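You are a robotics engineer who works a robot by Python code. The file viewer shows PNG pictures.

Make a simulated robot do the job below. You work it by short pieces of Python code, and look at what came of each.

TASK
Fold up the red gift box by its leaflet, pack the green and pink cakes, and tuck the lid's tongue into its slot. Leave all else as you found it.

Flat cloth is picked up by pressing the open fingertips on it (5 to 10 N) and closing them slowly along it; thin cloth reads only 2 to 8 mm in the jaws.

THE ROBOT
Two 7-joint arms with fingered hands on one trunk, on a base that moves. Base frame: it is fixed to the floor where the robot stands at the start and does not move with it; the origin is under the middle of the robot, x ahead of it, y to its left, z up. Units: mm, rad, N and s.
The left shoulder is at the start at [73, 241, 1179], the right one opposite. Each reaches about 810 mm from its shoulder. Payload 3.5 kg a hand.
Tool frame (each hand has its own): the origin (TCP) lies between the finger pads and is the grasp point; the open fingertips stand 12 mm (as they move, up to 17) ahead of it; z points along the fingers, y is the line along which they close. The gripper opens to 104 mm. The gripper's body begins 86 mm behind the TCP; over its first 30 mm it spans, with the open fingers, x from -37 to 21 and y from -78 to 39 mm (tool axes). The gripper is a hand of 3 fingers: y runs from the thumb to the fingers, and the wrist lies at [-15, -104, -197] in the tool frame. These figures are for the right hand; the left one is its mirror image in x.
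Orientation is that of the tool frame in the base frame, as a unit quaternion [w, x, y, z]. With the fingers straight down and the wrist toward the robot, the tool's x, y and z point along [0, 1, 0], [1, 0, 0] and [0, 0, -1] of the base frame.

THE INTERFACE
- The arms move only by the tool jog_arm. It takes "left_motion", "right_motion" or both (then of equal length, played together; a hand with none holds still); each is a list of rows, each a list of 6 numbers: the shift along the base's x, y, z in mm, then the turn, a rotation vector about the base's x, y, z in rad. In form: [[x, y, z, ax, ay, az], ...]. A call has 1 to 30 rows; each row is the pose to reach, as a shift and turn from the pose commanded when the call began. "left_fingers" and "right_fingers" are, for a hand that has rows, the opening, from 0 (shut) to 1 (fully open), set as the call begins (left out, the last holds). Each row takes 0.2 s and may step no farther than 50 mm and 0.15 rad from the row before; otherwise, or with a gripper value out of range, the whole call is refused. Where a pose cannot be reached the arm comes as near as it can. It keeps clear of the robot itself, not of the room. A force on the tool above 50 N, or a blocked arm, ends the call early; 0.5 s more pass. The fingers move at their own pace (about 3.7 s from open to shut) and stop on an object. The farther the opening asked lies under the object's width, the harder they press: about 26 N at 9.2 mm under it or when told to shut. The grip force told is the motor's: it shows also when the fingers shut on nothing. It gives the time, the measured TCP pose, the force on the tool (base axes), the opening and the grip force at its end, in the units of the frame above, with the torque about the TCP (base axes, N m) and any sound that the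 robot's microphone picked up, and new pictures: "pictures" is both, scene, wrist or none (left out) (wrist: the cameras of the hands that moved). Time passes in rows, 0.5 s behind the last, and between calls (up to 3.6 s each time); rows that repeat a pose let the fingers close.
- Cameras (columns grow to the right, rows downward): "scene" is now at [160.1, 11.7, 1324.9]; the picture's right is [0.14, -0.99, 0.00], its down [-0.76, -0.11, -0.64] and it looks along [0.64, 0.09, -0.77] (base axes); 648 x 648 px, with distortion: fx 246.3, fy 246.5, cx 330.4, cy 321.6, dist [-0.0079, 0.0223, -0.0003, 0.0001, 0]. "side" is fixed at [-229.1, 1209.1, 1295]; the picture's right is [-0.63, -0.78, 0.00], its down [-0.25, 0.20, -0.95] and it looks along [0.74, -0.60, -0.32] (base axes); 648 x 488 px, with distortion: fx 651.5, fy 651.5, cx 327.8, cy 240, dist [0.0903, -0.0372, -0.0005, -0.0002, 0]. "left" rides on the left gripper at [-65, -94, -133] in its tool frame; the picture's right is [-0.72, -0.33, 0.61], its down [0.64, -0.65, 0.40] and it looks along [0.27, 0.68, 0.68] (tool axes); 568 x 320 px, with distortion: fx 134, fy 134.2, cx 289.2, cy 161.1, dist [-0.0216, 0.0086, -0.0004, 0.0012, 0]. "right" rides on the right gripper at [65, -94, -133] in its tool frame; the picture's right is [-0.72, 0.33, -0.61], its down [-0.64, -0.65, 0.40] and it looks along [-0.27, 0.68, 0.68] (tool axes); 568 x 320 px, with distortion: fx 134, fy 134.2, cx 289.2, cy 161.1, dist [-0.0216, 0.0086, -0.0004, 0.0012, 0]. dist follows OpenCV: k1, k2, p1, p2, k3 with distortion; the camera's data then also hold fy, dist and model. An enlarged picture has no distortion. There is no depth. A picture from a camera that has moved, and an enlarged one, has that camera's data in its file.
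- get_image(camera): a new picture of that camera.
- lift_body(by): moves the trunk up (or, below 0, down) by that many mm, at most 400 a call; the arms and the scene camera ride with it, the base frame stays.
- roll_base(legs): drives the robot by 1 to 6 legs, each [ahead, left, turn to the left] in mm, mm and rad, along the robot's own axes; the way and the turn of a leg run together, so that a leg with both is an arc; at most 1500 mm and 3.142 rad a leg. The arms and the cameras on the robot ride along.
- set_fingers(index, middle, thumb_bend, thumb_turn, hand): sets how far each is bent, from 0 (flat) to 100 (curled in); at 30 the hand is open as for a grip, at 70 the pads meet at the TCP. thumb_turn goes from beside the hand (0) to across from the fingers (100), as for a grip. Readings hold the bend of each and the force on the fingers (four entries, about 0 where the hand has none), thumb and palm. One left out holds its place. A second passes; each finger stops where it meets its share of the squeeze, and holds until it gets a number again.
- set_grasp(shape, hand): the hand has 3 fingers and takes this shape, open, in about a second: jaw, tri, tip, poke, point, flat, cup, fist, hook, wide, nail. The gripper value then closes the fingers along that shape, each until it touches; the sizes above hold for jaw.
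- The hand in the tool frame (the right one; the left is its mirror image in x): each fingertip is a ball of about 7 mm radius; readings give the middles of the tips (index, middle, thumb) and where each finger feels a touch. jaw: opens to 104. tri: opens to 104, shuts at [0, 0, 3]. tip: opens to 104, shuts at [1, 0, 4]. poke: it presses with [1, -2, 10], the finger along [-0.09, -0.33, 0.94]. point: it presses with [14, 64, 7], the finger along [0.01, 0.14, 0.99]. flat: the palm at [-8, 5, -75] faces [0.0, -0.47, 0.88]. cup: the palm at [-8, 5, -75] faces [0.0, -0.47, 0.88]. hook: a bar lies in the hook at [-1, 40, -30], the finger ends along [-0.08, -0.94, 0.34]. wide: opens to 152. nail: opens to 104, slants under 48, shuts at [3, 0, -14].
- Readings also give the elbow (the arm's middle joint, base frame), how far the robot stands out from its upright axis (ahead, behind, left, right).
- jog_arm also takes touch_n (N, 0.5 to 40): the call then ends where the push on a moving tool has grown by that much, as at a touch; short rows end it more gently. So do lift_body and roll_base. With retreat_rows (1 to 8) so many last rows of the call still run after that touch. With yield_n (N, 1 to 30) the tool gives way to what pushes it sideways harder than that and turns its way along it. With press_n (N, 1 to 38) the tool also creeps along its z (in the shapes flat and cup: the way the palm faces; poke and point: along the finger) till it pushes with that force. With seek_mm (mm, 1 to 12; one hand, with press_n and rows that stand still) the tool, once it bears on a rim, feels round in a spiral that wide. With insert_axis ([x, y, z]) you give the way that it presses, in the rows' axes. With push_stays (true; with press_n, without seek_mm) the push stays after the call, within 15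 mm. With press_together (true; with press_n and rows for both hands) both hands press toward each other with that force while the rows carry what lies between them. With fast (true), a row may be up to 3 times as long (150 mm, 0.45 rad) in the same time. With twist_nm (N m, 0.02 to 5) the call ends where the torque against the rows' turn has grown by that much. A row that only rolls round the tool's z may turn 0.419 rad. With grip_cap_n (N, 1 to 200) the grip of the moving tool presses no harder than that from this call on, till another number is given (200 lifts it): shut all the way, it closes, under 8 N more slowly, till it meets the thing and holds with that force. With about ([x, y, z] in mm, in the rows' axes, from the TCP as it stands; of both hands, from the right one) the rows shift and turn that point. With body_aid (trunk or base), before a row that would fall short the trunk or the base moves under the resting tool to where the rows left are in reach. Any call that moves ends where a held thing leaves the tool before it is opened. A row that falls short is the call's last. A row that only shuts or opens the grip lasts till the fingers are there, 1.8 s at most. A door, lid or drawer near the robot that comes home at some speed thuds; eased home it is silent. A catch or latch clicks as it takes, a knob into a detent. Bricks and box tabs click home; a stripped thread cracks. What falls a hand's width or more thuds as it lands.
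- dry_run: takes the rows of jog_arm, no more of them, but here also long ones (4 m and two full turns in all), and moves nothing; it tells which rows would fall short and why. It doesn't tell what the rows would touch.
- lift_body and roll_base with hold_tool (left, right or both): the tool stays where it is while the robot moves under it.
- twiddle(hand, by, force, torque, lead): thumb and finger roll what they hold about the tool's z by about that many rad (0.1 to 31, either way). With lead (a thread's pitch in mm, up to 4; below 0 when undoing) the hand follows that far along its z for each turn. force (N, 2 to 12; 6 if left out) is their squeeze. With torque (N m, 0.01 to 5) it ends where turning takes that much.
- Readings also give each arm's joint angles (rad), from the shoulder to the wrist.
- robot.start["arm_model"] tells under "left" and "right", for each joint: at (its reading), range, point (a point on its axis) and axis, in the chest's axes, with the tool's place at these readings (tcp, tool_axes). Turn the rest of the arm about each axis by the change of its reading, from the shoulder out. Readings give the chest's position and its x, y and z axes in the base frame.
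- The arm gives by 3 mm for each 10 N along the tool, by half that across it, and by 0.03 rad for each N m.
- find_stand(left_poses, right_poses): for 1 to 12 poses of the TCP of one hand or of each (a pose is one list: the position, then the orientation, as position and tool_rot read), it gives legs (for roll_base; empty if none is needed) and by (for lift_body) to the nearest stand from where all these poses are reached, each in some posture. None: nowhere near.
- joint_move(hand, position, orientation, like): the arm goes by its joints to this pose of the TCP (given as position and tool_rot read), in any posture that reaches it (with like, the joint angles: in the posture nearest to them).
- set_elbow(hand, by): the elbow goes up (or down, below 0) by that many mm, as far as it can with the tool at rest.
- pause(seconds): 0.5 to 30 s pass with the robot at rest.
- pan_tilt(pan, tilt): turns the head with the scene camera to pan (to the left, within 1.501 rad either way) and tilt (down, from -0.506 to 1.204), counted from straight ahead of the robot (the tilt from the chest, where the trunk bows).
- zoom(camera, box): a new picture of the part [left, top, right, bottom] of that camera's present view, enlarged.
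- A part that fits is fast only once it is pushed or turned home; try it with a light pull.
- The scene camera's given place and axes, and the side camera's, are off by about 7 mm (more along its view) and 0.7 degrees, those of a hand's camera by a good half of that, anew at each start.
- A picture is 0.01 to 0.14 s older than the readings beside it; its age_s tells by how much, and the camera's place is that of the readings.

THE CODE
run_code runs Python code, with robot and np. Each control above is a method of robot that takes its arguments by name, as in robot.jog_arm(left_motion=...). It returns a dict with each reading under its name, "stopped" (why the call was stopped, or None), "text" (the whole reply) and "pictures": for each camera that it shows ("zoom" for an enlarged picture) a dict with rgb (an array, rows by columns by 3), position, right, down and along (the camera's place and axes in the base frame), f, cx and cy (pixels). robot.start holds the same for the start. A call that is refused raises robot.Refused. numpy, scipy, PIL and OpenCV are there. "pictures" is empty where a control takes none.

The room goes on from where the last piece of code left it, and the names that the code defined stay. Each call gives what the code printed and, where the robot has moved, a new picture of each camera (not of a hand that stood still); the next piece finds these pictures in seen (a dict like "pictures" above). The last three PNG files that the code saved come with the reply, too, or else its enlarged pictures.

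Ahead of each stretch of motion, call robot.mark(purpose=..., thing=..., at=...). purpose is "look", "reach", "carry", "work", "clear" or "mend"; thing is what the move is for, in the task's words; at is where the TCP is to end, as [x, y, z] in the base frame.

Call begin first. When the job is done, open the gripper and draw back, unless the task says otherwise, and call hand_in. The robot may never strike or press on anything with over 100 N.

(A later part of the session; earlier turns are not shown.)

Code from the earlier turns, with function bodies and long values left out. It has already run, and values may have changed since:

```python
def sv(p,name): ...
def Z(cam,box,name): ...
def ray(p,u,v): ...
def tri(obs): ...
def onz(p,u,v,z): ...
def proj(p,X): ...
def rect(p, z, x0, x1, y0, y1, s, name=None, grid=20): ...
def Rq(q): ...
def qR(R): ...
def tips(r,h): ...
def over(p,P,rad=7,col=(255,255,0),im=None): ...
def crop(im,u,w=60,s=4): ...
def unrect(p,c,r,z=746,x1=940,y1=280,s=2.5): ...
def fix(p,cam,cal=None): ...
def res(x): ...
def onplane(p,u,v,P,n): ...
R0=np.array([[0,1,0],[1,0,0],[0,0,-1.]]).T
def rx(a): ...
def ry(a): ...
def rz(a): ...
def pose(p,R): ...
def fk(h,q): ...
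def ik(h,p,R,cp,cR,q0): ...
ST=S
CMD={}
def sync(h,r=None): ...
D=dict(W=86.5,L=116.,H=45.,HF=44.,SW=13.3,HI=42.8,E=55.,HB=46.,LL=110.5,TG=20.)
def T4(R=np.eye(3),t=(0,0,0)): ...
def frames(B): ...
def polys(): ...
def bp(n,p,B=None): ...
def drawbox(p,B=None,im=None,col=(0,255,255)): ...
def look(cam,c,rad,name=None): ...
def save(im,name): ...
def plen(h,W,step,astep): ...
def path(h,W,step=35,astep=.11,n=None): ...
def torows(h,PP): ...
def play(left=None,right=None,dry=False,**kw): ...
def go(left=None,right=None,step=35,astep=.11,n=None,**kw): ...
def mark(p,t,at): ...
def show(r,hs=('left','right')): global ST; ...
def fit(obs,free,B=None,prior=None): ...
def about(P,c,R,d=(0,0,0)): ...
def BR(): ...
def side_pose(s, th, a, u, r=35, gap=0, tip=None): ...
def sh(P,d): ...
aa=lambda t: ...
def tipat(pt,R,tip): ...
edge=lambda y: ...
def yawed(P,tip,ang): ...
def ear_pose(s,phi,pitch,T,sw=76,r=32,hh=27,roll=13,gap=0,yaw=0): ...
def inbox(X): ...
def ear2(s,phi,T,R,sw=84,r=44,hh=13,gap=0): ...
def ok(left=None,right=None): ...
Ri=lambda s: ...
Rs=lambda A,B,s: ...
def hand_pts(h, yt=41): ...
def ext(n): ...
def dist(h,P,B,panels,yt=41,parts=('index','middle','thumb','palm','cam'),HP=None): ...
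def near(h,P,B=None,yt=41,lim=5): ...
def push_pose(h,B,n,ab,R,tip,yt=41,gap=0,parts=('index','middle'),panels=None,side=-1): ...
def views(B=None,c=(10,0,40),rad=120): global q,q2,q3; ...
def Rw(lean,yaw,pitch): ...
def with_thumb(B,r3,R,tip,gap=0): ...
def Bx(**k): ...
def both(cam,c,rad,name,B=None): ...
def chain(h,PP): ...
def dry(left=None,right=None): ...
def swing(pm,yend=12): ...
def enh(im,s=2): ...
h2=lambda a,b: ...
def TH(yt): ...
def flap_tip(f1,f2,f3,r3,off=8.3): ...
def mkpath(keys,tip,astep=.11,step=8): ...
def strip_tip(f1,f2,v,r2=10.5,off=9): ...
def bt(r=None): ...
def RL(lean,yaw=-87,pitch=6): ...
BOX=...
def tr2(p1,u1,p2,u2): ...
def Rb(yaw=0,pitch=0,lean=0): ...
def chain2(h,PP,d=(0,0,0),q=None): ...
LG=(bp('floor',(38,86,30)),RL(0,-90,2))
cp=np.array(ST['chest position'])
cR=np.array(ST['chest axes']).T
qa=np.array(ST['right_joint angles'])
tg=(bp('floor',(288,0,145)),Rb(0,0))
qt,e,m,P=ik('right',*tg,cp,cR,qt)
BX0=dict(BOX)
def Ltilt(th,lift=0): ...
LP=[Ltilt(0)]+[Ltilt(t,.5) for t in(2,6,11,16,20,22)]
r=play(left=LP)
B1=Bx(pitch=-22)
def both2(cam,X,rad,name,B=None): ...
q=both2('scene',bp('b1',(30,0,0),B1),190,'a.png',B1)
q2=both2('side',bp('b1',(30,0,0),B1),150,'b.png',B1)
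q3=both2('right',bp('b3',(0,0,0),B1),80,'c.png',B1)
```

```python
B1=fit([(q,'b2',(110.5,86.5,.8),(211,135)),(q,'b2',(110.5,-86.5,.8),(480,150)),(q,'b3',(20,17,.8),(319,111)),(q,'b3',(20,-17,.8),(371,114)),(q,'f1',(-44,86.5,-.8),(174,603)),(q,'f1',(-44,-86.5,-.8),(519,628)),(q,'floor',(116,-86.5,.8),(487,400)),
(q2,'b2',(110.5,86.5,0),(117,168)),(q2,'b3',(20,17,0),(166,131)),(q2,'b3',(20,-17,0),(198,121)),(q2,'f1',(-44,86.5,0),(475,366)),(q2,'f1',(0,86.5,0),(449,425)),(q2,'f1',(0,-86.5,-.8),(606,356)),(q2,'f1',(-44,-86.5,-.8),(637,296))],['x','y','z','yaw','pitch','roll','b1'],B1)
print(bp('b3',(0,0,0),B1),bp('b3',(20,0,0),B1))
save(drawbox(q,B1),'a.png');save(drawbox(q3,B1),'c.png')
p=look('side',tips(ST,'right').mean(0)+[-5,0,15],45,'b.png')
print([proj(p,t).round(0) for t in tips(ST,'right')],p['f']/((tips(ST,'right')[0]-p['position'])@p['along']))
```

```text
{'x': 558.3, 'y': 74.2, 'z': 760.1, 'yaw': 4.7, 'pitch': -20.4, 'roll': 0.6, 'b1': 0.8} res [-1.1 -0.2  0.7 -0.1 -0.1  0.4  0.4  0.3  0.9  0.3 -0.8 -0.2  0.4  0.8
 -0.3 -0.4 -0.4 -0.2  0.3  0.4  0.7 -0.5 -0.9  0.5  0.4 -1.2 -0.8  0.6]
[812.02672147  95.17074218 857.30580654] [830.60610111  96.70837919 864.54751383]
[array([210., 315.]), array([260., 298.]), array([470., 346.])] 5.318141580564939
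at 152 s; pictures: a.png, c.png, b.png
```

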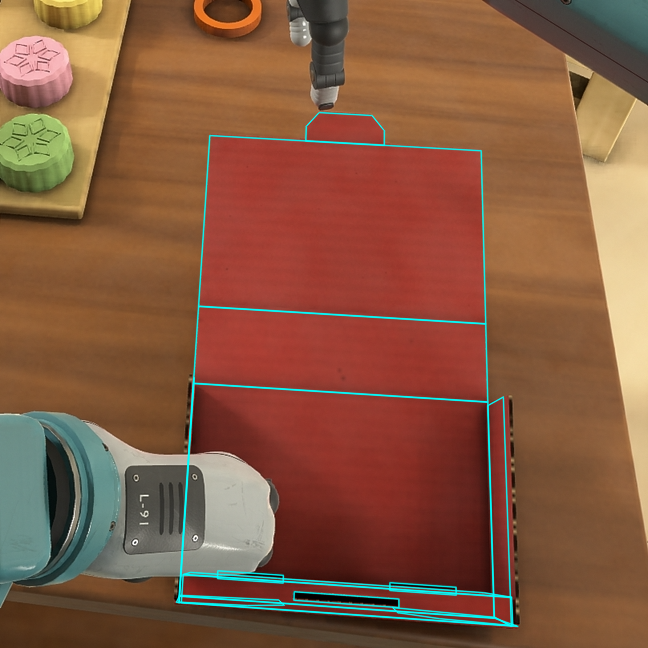

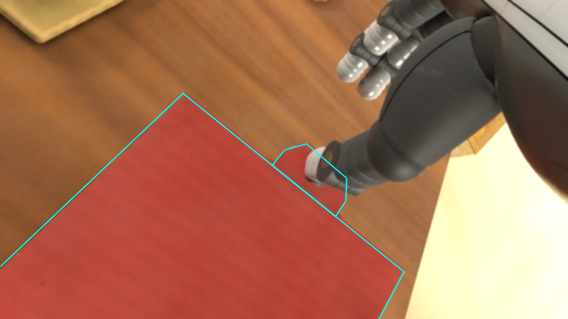

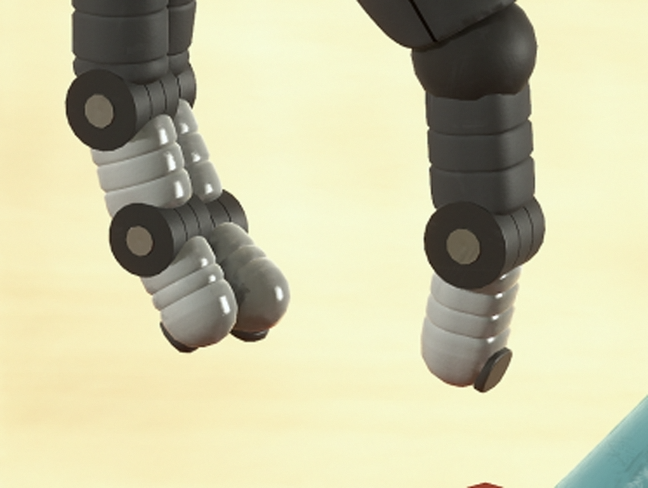

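```python
RF=np.array([-1.9,9.85,3.75]);RT=np.array([-1.8,-43.8,1.9])
def Rlid(B,s,n,p=0,v=0):
    R=rz(B['yaw'])@ry(-p)@R0
    return (bp('b2',(D['LL']+s,v,n),B)-R@RF,R)
W=[Rlid(B1,40,10),Rlid(B1,31,-6),Rlid(B1,26,-8.5),Rlid(B1,21,-8.5),Rlid(B1,17.5,-8.5)]
RP=path('right',W[:1],step=15)+W[1:]
assert ok(right=RP)
mark('reach',"lid's tongue",RP[-1][0])
r=play(right=RP)
def inl(X,B,n='b2'): 
    x=(np.linalg.inv(frames(B)[n])@np.r_[X,1])[:3];return (x-[D['LL'] if n=='b2' else 0,0,0]).round(1)
print([inl(t,B1) for t in tips(r,'right')])
X=bp('b3',(0,0,0),B1)
q=both2('scene',X,100,'a.png',B1);q2=both2('side',X,70,'b.png',B1);q3=both2('right',X,60,'c.png',B1)
```

```text
err right [ 0.6 -0.   1.4] [0.2 0.  0. ]
t 154.3 stopped: None
  L [576.  160.6 806.1] F [-0.3, 0.2, 0.1] w 0.0 ff [13.1, 4.8, 0.1, 0.0, 17.9, 0.0] tips [[573.3, 156.6, 800.6], [588.1, 157.1, 807.6], [576.6, 169.5, 803.7]] touch [[572.0, 161.1, 800.6], [588.6, 162.6, 807.9], [576.1, 164.4, 803.9]]
  R [822.   97.9 860.9] F [0.9, 1.0, -0.9] w 39.0 ff [0.1, 0.0, 0.0, 0.0, 0.0, 0.0] tips [[830.8, 104.9, 857.1], [832.8, 88.0, 857.1], [778.5, 92.5, 859.0]] touch []
[array([18.1,  8. , -7.3]), array([18.6, -9. , -7.4]), array([-30.7,   0.2,  13.7])]
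at 154 s; pictures: scene, right, side, a.png, b.png, c.png
```

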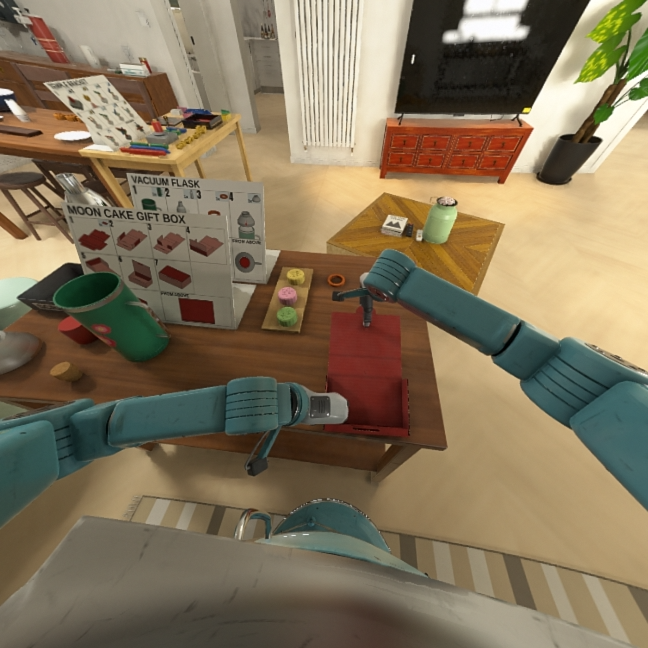

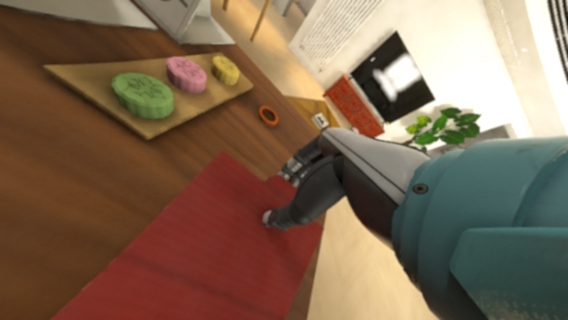

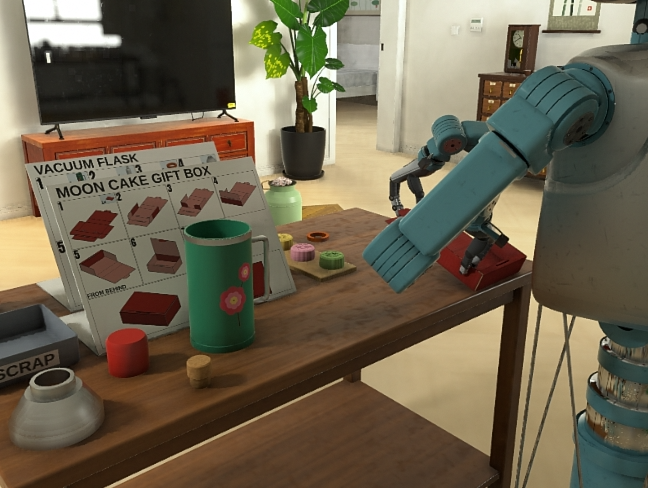

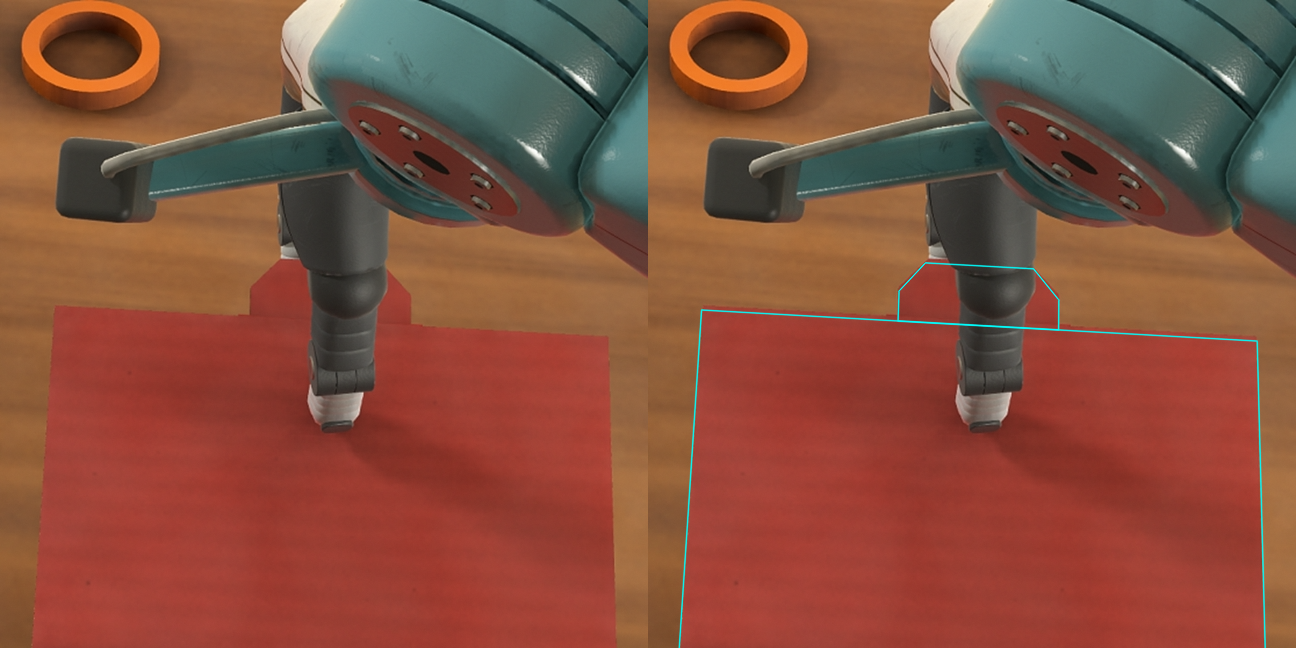

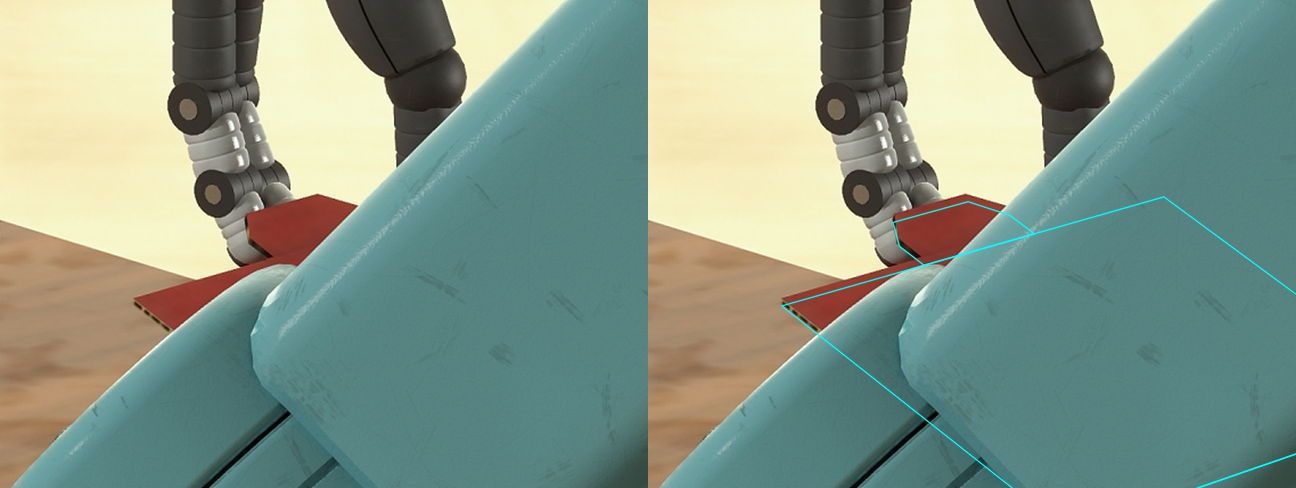

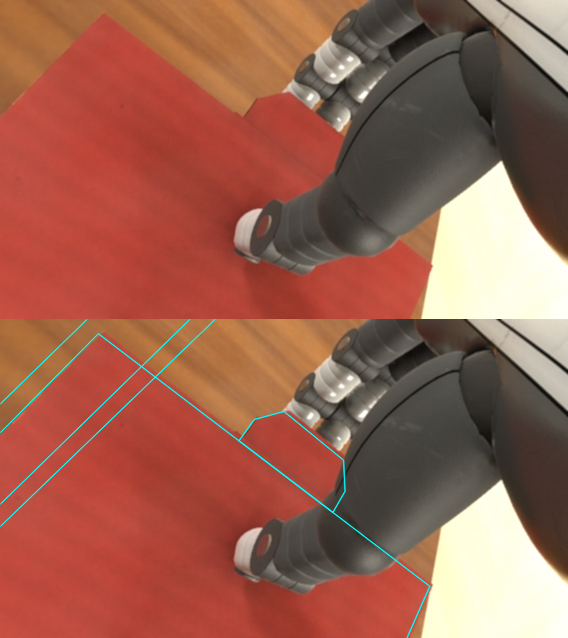

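```python
TL=np.linalg.inv(frames(B1)['floor'])@T4(Rq(ST['left_tool_rot']),ST['left_position'])
print(TL.round(2))
def Lfor(B,dz=0):
    M=frames(B)['floor']@TL;return (M[:3,3]+[0,0,dz],M[:3,:3])
def Bmix(A,B,s): return {k:A[k]+(B[k]-A[k])*s for k in A}
B2=dict(B1,x=572,y=75,z=761.2,pitch=0,roll=0,b1=0)
al=(18,15,12,9,6,3,.7,0,0)
sn=((17.5,-8.3),(17.5,-7.3),(17.5,-4.5),(17,-1.5),(16,1.7),(14.3,5.2),(12,8),(10.5,9.3),(9,10.5))
LP=[Lfor(Bmix(B2,B1,a/21.2),dz) for a,dz in zip(al,(-1,-.5,0,0,0,0,0,-2,-5))]
RP=[Rlid(Bmix(B2,B1,a/21.2),s,n,p) for a,(s,n),p in zip(al,sn,(0,0,0,0,0,0,0,.5,1.5))]
assert ok(LP,RP)
mark('work',"lid's tongue",RP[-1][0])
r=play(left=LP,right=RP)
BOX.update(B2);BOX['b3']=70
print([inl(t,BOX) for t in tips(r,'right')]);bt()
X=bp('b3',(0,0,0))
q=both('scene',(140,0,0),190,'a.png');q2=both('side',(140,0,20),140,'b.png');q3=both2('right',X,60,'c.png')
```

```text
[[ 1.000e+00  9.000e-02  2.000e-02  3.926e+01]
 [ 9.000e-02 -9.900e-01  6.000e-02  8.505e+01]
 [ 2.000e-02 -6.000e-02 -1.000e+00  3.350e+01]
 [ 0.000e+00  0.000e+00  0.000e+00  1.000e+00]]
  err left [ 1.6 -0.1  1.6] [ 0.   0.1 -0.2]
  err right [0.4 0.4 2.5] [0.1 0.2 0. ]
t 156.6 stopped: None
  L [605.7 162.9 791.3] F [-1.8, 1.3, 2.6] w 0.0 ff [12.7, 4.7, 0.0, 0.0, 18.8, 0.1] tips [[601.2, 158.7, 787.3], [618.4, 160.6, 788.0], [605.4, 171.7, 788.5]] touch [[601.3, 163.4, 787.6], [617.4, 164.4, 788.2], [604.6, 166.0, 788.9]]
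  R [842.9  99.7 777.7] F [2.7, 0.7, 2.3] w 41.4 ff [0.8, 0.9, 0.0, 0.0, 2.3, 0.0] tips [[854.7, 107.3, 773.6], [854.4, 89.9, 773.6], [799.6, 92.3, 772.9]] touch [[849.2, 107.3, 779.0], [850.8, 89.7, 777.2], [794.2, 93.7, 765.4]]
[array([11.9,  8.8, 12.4]), array([10.2, -8.5, 12.4]), array([-44.3,  -1.6,  11.7])]
right [[284.4, 8.8, 12.4], [282.7, -8.5, 12.4], [228.2, -1.6, 11.7]] touch [[278.9, 9.3, 17.8], [279.0, -8.4, 16.0], [223.0, 0.3, 4.2]] Fbox [2.7 0.5 2.3]
left [[36.1, 81.0, 26.1], [53.4, 81.5, 26.8], [41.2, 93.7, 27.3]] touch [[36.5, 85.7, 26.4], [52.6, 85.3, 27.0], [40.0, 88.0, 27.7]] Fbox [-1.7  1.4  2.6]
at 157 s; pictures: scene, right, left, side, a.png, b.png, c.png
```

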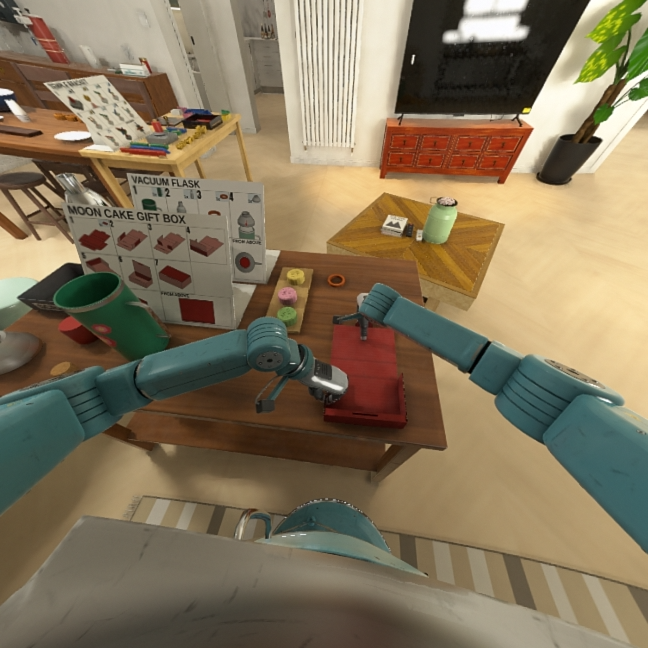

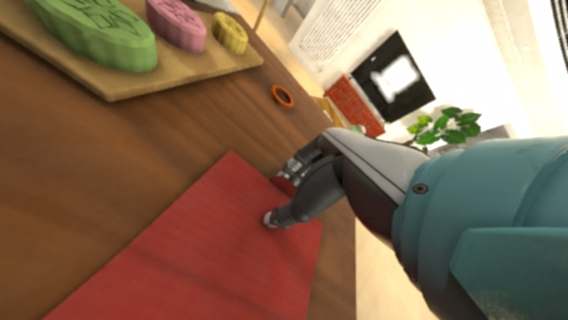

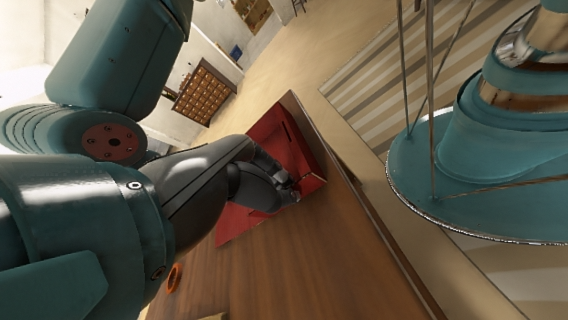

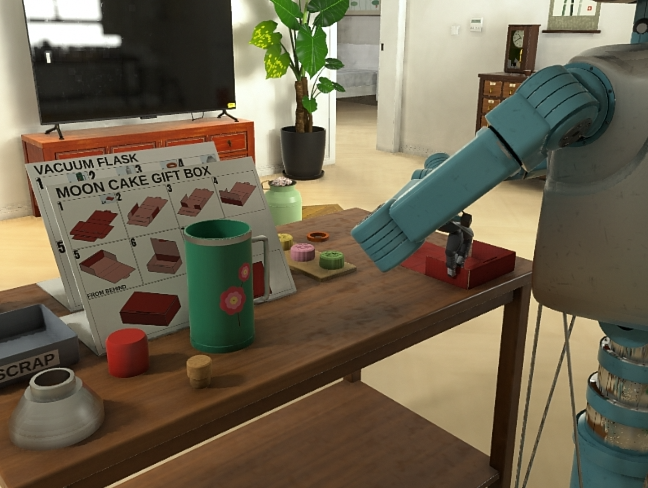

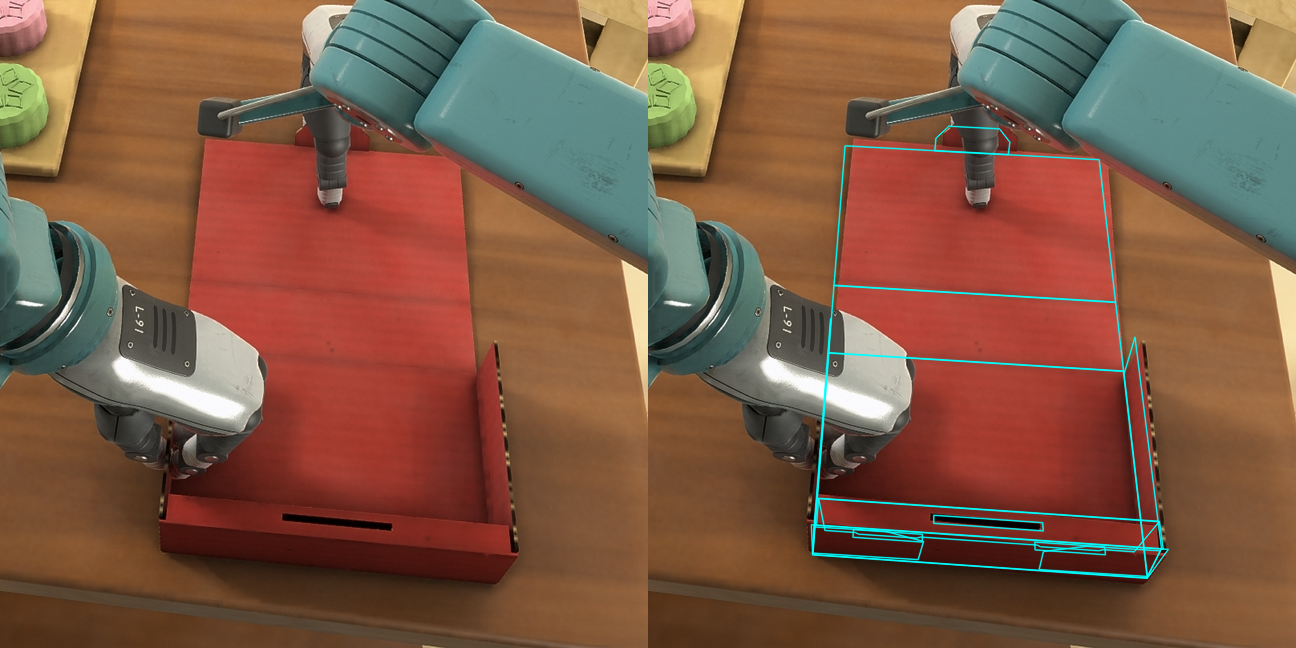

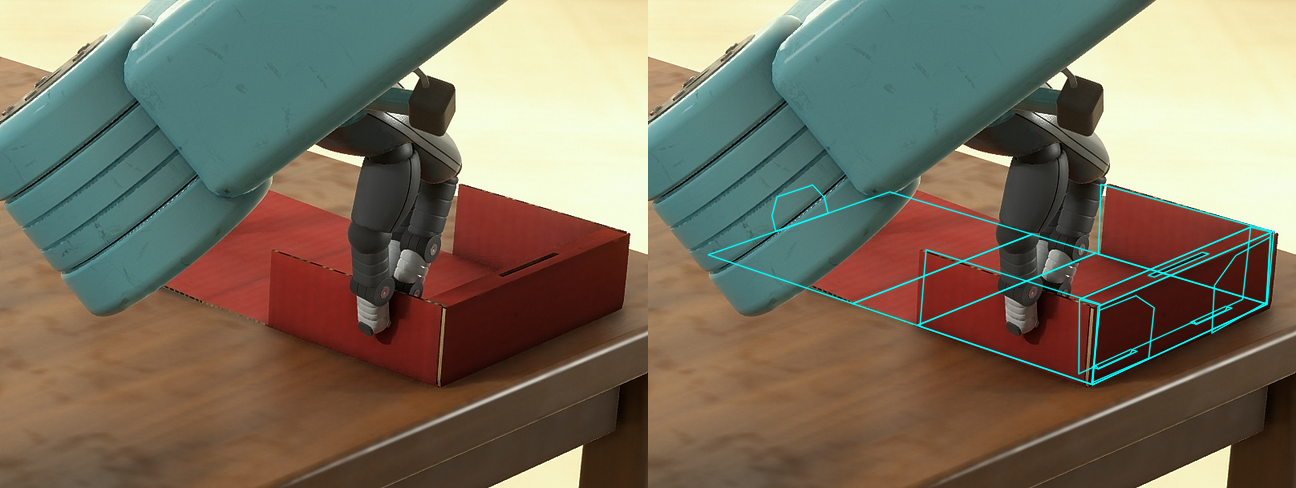

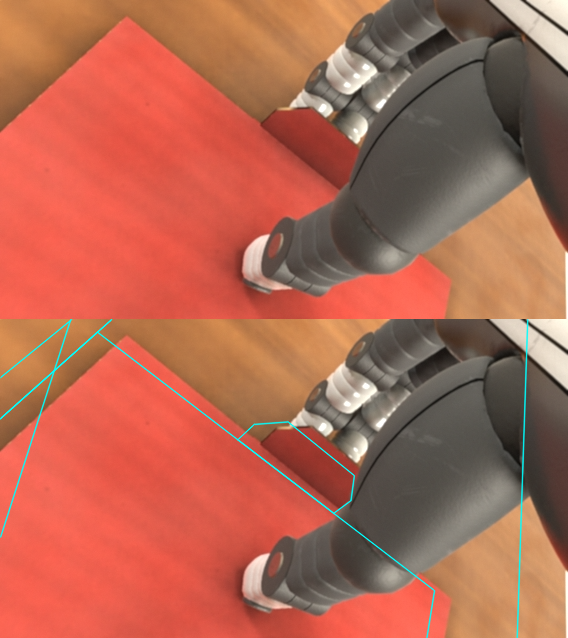

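```python
BOX=fit([(q,'b2',(110.5,86.5,.8),(205,140)),(q,'f1',(-44,86.5,-.8),(160,520)),(q,'f1',(-44,-86.5,-.8),(518,555)),(q,'f1',(0,86.5,-.8),(161,551)),(q,'f1',(0,-86.5,-.8),(498,583)),
(q2,'f1',(-44,86.5,0),(444,307)),(q2,'f1',(0,86.5,0),(439,385)),(q2,'f1',(0,-86.5,-.8),(623,307)),(q2,'f1',(-44,-86.5,-.8),(630,233)),
(q3,'b2',(110.5,86.5,.8),(127,17)),(q3,'b2',(110.5,-86.5,.8),(451,284)),(q3,'b3',(0,25,.8),(262,125)),(q3,'b3',(20,17,.8),(303,107))],['x','y','yaw','b1','b3'])
BOX['b1']=0
print([inl(t,BOX) for t in tips(ST,'right')],inl(CMD['right'][0]+CMD['right'][1]@RF,BOX))
keys=((7,12.5,4),(4,14.5,6.5),(1,15,7),(-2,15,7),(-5,14.5,6),(-7.5,14,5.5),(-9.5,14,5.5))
RP=[Rlid(BOX,s,n,p,3) for s,n,p in keys]
L0=CMD['left'];LP=[sh(L0,(0,0,-3))]*len(RP)
assert ok(LP,RP)
mark('work',"lid's tongue",RP[-1][0])
r=play(left=LP,right=RP)
BOX['b3']=150
print([inl(t,BOX) for t in tips(r,'right')]);bt()
X=bp('b3',(0,0,0))
q=both('scene',(140,0,0),190,'a.png');q3=both2('right',X,60,'c.png')
```

```text
{'x': 571.9, 'y': 76.4, 'yaw': 3.0, 'b1': 1.4, 'b3': 63.1} res [ 1.1 -0.7  0.2  0.2 -0.1  0.3  0.4 -0.3 -0.6  0.6  0.  -0.9 -0.2 -0.8
 -0.3 -0.7 -0.4 -0.2 -1.6 -0.7  0.1 -0.2 -2.1  0.9  1.9  0.3]
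[array([11.5, 15.9, 12.4]), array([10.3, -1.5, 12.4]), array([-44.4,   3.8,  11.7])] [ 8.9  6.9 10.5]
t 158.6 stopped: stopped in row 5 (right hand): the held thing left the tool; the commanded pose is now the measured one
  L [606.4 162.5 791.6] F [-0.2, -0.7, 1.1] w 0.0 ff [13.0, 5.2, 0.1, 0.0, 18.4, 0.0] tips [[601.9, 158.3, 787.6], [618.5, 158.7, 788.4], [606.1, 171.3, 788.8]] touch [[602.9, 163.9, 787.5], [618.5, 163.3, 787.7], [606.2, 165.3, 789.6]]
  R [831.1  94.2 780. ] F [1.9, -0.1, 0.0] w 40.8 ff [0.6, 0.4, 0.1, 0.0, 0.0, 0.1] tips [[842.0, 100.2, 776.3], [842.7, 84.1, 776.9], [788.1, 87.0, 772.4]] touch [[837.0, 99.4, 774.1], [837.1, 83.1, 774.1], None]
[array([-1.6,  9.4, 15.1]), array([-1.8, -6.7, 15.7]), array([-56.1,  -0.9,  11.2])]
right [[270.9, 9.4, 15.1], [270.7, -6.7, 15.7], [216.4, -0.9, 11.2]] touch [[265.9, 8.9, 12.9], [265.1, -7.4, 12.9], None] Fbox [ 1.9 -0.2  0. ]
left [[34.3, 80.2, 26.4], [50.9, 79.8, 27.2], [39.1, 93.0, 27.6]] touch [[35.6, 85.8, 26.3], [51.2, 84.3, 26.5], [38.9, 87.0, 28.4]] Fbox [-0.2 -0.7  1.1]
at 159 s; pictures: scene, right, side, a.png, c.png
```

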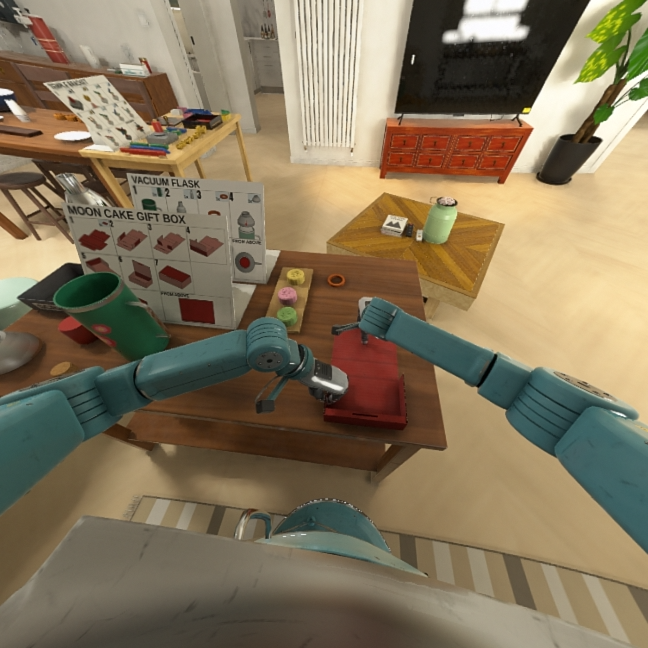

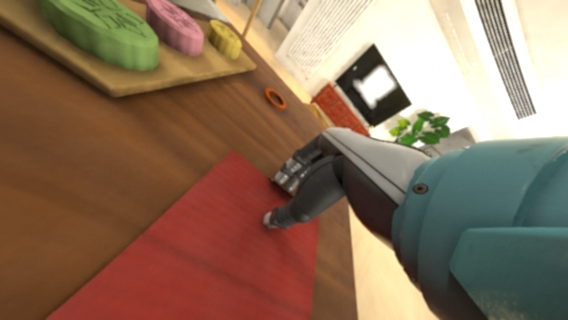

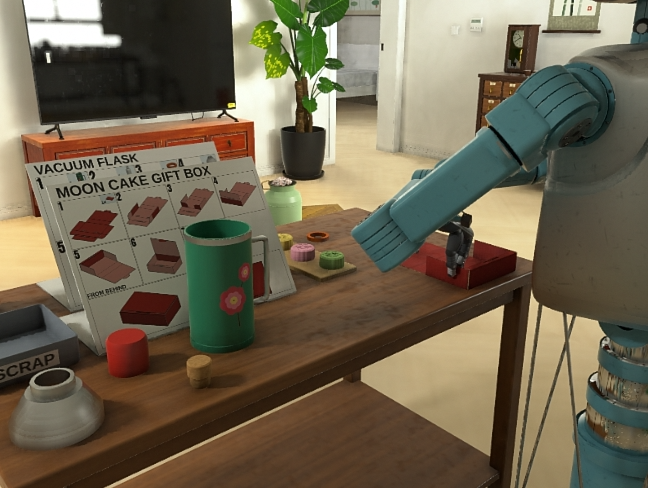

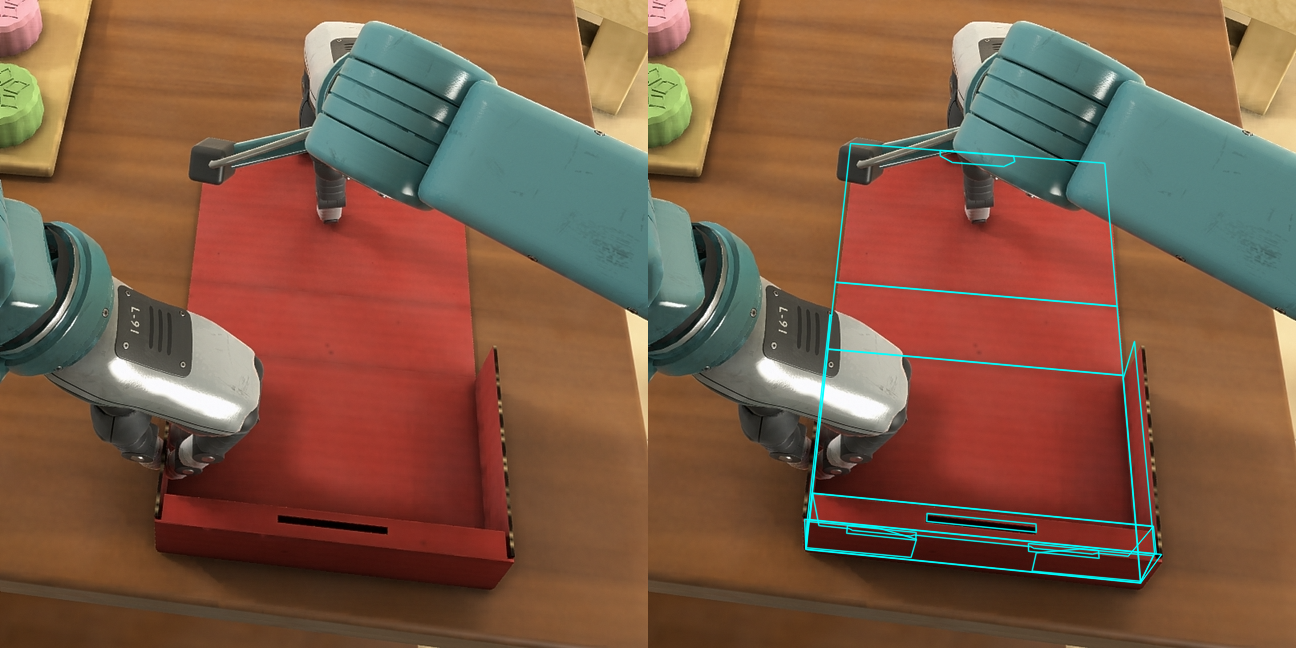

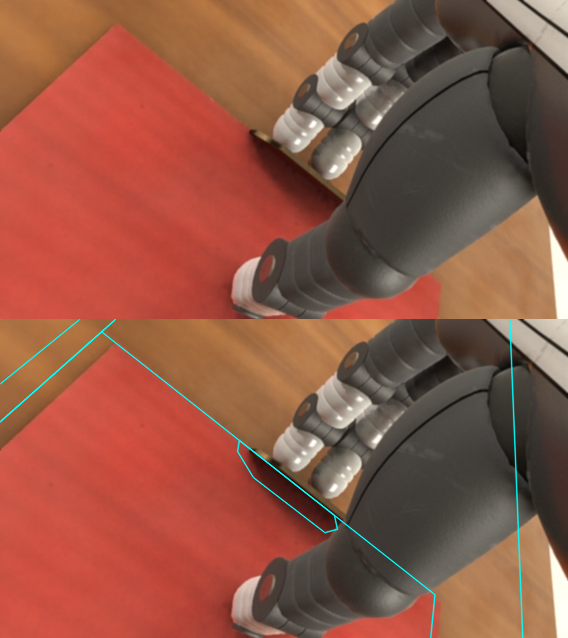

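```python
BOX.update(yaw=1.8,y=77.5,x=571)
keys=((-4.5,14.5,6),(-7.5,14,5.5),(-10,13.8,5.5),(-10,13.8,5.5),(-3,16,6),(7,15,4),(17,13,1))
RP=[Rlid(BOX,s,n,p,4) for s,n,p in keys]
mark('work',"lid's tongue",RP[-1][0])
r=play(right=RP)
BOX['b3']=80
print([inl(t,BOX) for t in tips(r,'right')]);bt()
X=bp('b3',(0,0,0))
q=both('scene',(140,0,0),190,'a.png');q2=both2('scene',X,60,'b.png');q3=both2('right',X,60,'c.png')
```

```text
err right [ 0.4 -0.1  1.6] [ 0.1 -0.4  0.3]
t 161.0 stopped: None
  L [606.4 162.6 791.6] F [-0.2, 0.6, 1.2] w 0.0 ff [12.7, 5.5, 0.1, 0.0, 18.5, 0.0] tips [[602.0, 158.4, 787.6], [618.5, 158.9, 788.4], [606.1, 171.4, 788.8]] touch [[602.5, 163.2, 788.3], [618.4, 164.3, 788.3], [605.9, 165.8, 789.8]]
  R [850.7  92.1 779.4] F [0.9, -0.9, -0.7] w 39.4 ff [0.1, 0.0, 0.1, 0.0, 0.0, 0.1] tips [[860.2, 98.3, 775.6], [861.8, 81.5, 775.4], [807.1, 85.6, 775.4]] touch []
[array([17.2, 11.7, 14.4]), array([18.3, -5.1, 14.2]), array([-36.3,   0.7,  14.2])]
right [[289.7, 11.7, 14.4], [290.8, -5.1, 14.2], [236.2, 0.7, 14.2]] touch [] Fbox [ 0.9 -0.9 -0.7]
left [[33.5, 79.9, 26.4], [50.0, 79.8, 27.2], [38.0, 92.8, 27.6]] touch [[34.2, 84.7, 27.1], [50.1, 85.3, 27.1], [37.7, 87.1, 28.6]] Fbox [-0.2  0.6  1.2]
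at 161 s; pictures: scene, right, side, a.png, b.png, c.png
```

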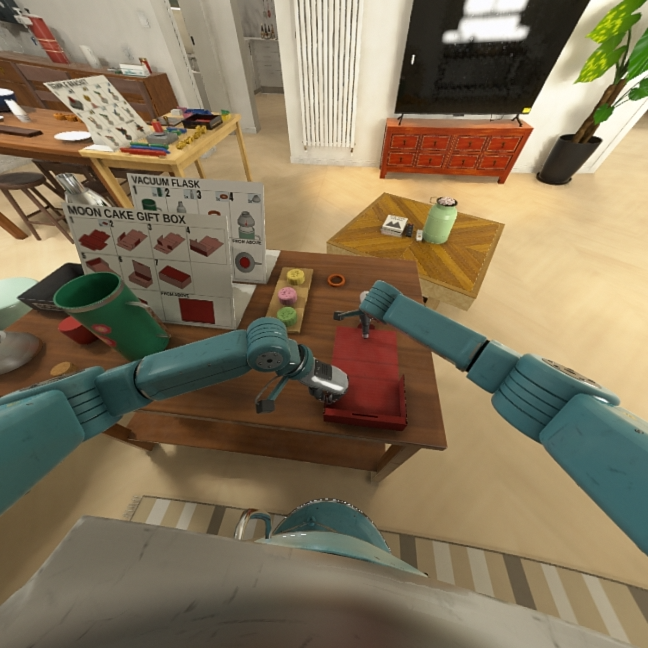

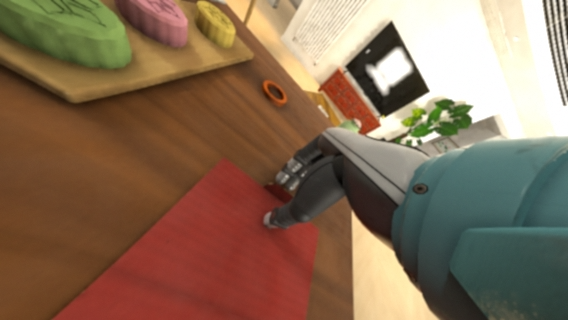

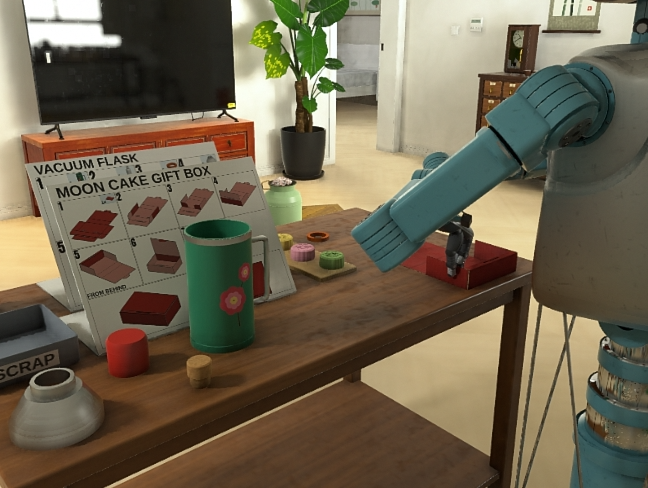

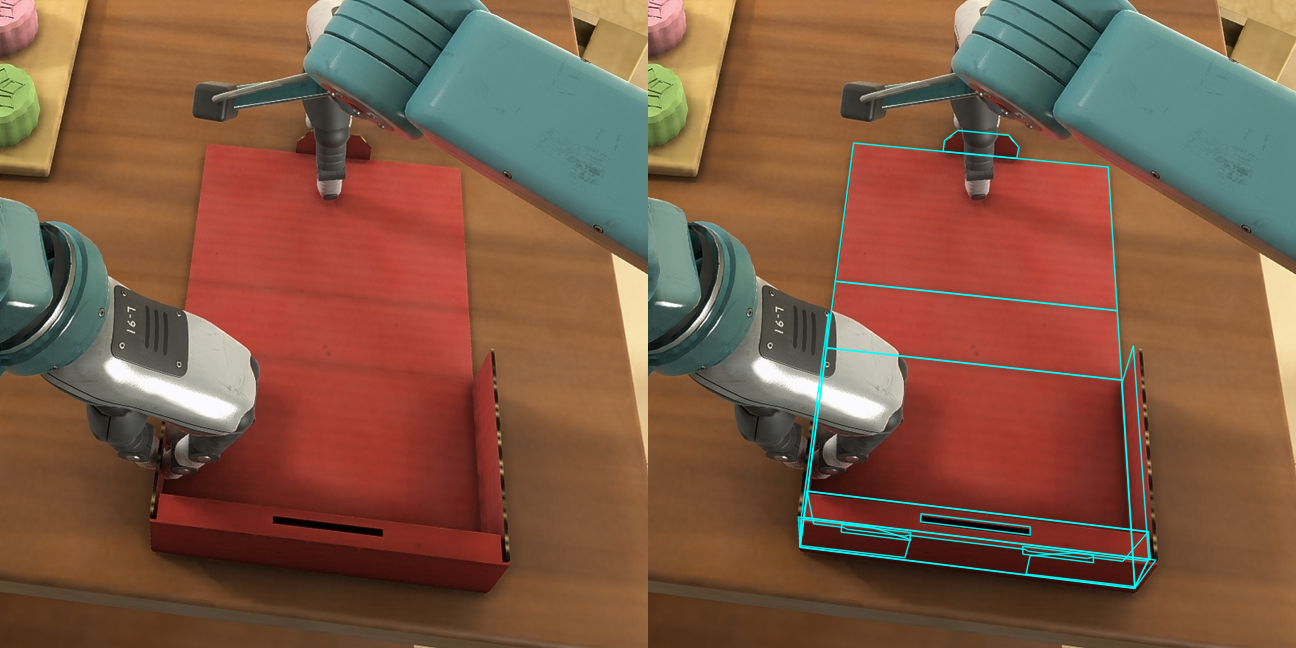

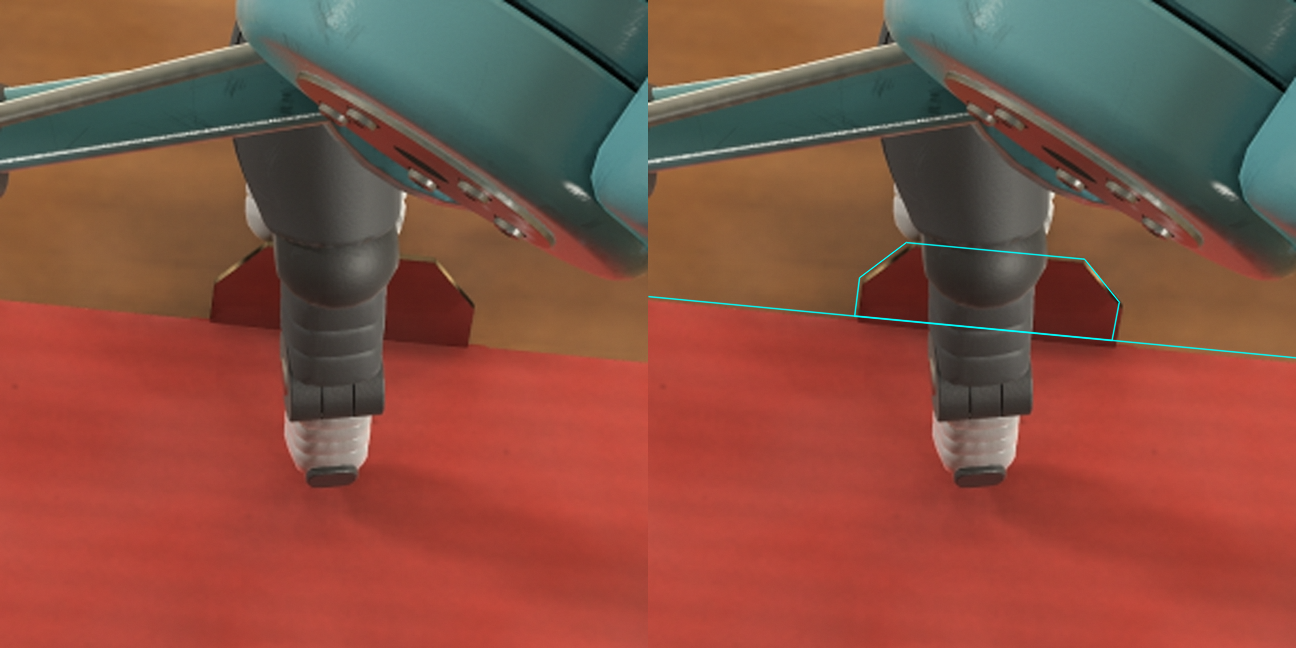

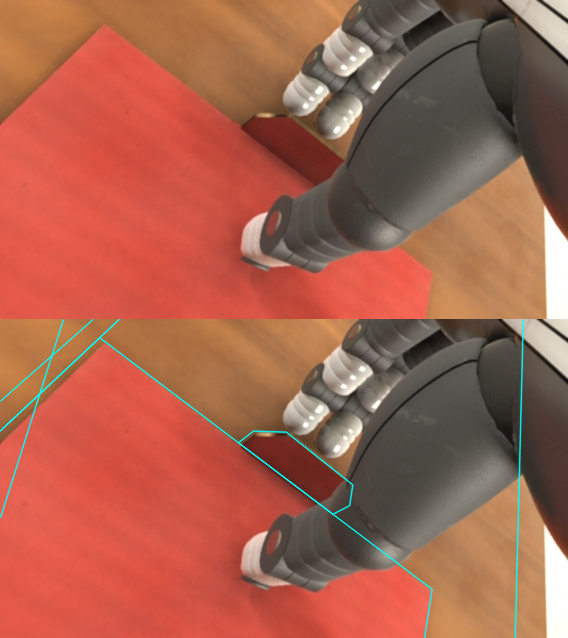

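```python
BOX=fit([(q,'b2',(110.5,86.5,.8),(206,145)),(q,'b2',(110.5,-86.5,.8),(461,168)),(q,'f1',(-44,86.5,-.8),(150,519)),(q,'f1',(-44,-86.5,-.8),(509,565)),(q,'f1',(0,86.5,-.8),(151,550)),(q,'f1',(0,-86.5,-.8),(488,592)),
(q2,'b3',(.8,25,.8),(211,322)),(q2,'b3',(.8,-25,.8),(468,346)),(q2,'b3',(20,-17,.8),(436,264)),
(q3,'b2',(110.5,86.5,.8),(104,25)),(q3,'b2',(110.5,-86.5,.8),(431,271)),(q3,'b3',(.8,25,.8),(242,127)),(q3,'b3',(20,17,.8),(286,117))],['x','y','yaw','b3'])
print(D)
TL2=np.linalg.inv(frames(BOX)['floor'])@T4(Rq(ST['left_tool_rot']),ST['left_position']);print(TL2.round(2))
```

```text
{'x': 569.9, 'y': 77.0, 'yaw': 1.7, 'b3': 78.3} res [ 0.2 -1.3  0.3 -0.3  0.2  0.6 -0.3 -0.4  0.5  0.2 -0.3  0.1 -0.1 -0.4
  0.1 -0.2  0.9  0.1 -1.3 -1.5  1.2  1.1 -1.2  0.1  0.1 -0.1]
{'W': 86.5, 'L': 116.0, 'H': 45.0, 'HF': 44.0, 'SW': 13.3, 'HI': 42.8, 'E': 55.0, 'HB': 46.0, 'LL': 110.5, 'TG': 20.0}
[[ 9.900e-01  1.400e-01  2.000e-02  3.907e+01]
 [ 1.400e-01 -9.900e-01  6.000e-02  8.444e+01]
 [ 3.000e-02 -5.000e-02 -1.000e+00  3.040e+01]
 [ 0.000e+00  0.000e+00  0.000e+00  1.000e+00]]
at 161 s; pictures: none, as the robot has not moved
```

```python
TL=TL2
Bt=Bx(pitch=-13,z=761.5)
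mark('reach','lid of the red gift box',Rlid(Bt,-1.5,-8.7)[0])
r=show(robot.set_fingers(thumb_bend=20,hand='right'));print(r['right_fingertips'])
sync('left')
al=(2,5,9,12,13,13,13)
sn=((17,7),(16,-1),(14,-8),(11,-11),(6,-11),(1.5,-10.5),(-1.5,-9.5))
LP=[Lfor(Bmix(BOX,Bt,a/13),.5) for a in al]
RP=[Rlid(Bmix(BOX,Bt,a/13),s,n,0,0) for a,(s,n) in zip(al,sn)]
assert ok(LP,RP)
r=play(left=LP,right=RP)
print([inl(t,Bt) for t in tips(r,'right')])
X=bp('b3',(0,0,0),Bt)
q=both('scene',(140,0,0),190,'a.png',Bt);q2=both2('side',X,70,'b.png',Bt);q3=both2('right',X,60,'c.png',Bt)
```

```text
t 161.9 stopped: None left_mean force=[-0.19, 0.03, 1.43] right_mean force=[-0.27, 0.17, 0.19]
  L [606.4 162.6 791.5] F [-0.9, 0.4, 1.6] w 0.0 ff [12.8, 5.6, 0.0, 0.0, 18.4, 0.0] tips [[602.0, 158.4, 787.5], [618.5, 158.9, 788.3], [606.1, 171.4, 788.7]] touch [[602.8, 162.4, 786.9], [618.0, 163.5, 787.9], [606.0, 165.4, 790.0]]
  R [850.6  92.1 779.3] F [-0.2, -0.2, 0.2] w 62.3 ff [0.0, 0.0, 0.0, 0.0, 0.0, 0.1] tips [[860.1, 98.2, 775.5], [861.7, 81.5, 775.3], [785.1, 81.1, 779.9]] touch []
[[5.8, 9.6, 4.0], [-11.0, 10.6, 4.2], [-8.8, -65.8, -2.0]]
  err left [ 0.4  0.7 -1.1] [ 0.1  0.1 -0.2]
  err right [ 0.3  0.  -0.4] [ 0.2 -0.2  0.1]
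t 163.8 stopped: None
  L [599.  163.1 799.3] F [-1.0, 1.6, 0.0] w 0.0 ff [10.2, 6.4, 0.0, 0.0, 16.7, 0.0] tips [[593.9, 158.3, 793.6], [611.6, 158.1, 799.7], [598.4, 170.3, 796.6]] touch [[592.9, 164.0, 793.4], [611.9, 163.4, 797.3], [598.1, 164.2, 797.1]]
  R [826.3  86.6 816.6] F [0.6, -1.0, 0.1] w 62.7 ff [0.8, 0.0, 0.1, 0.0, 0.1, 0.0] tips [[836.8, 93.1, 812.3], [837.2, 75.9, 812.4], [760.8, 75.8, 818.4]] touch [[830.0, 92.4, 812.1], None, None]
[array([ -0.6,   8.1, -10.6]), array([ -0.7,  -9.1, -10.5]), array([-73.8,  -7. ,  12.5])]
at 164 s; pictures: scene, right, left, side, a.png, b.png, c.png
```

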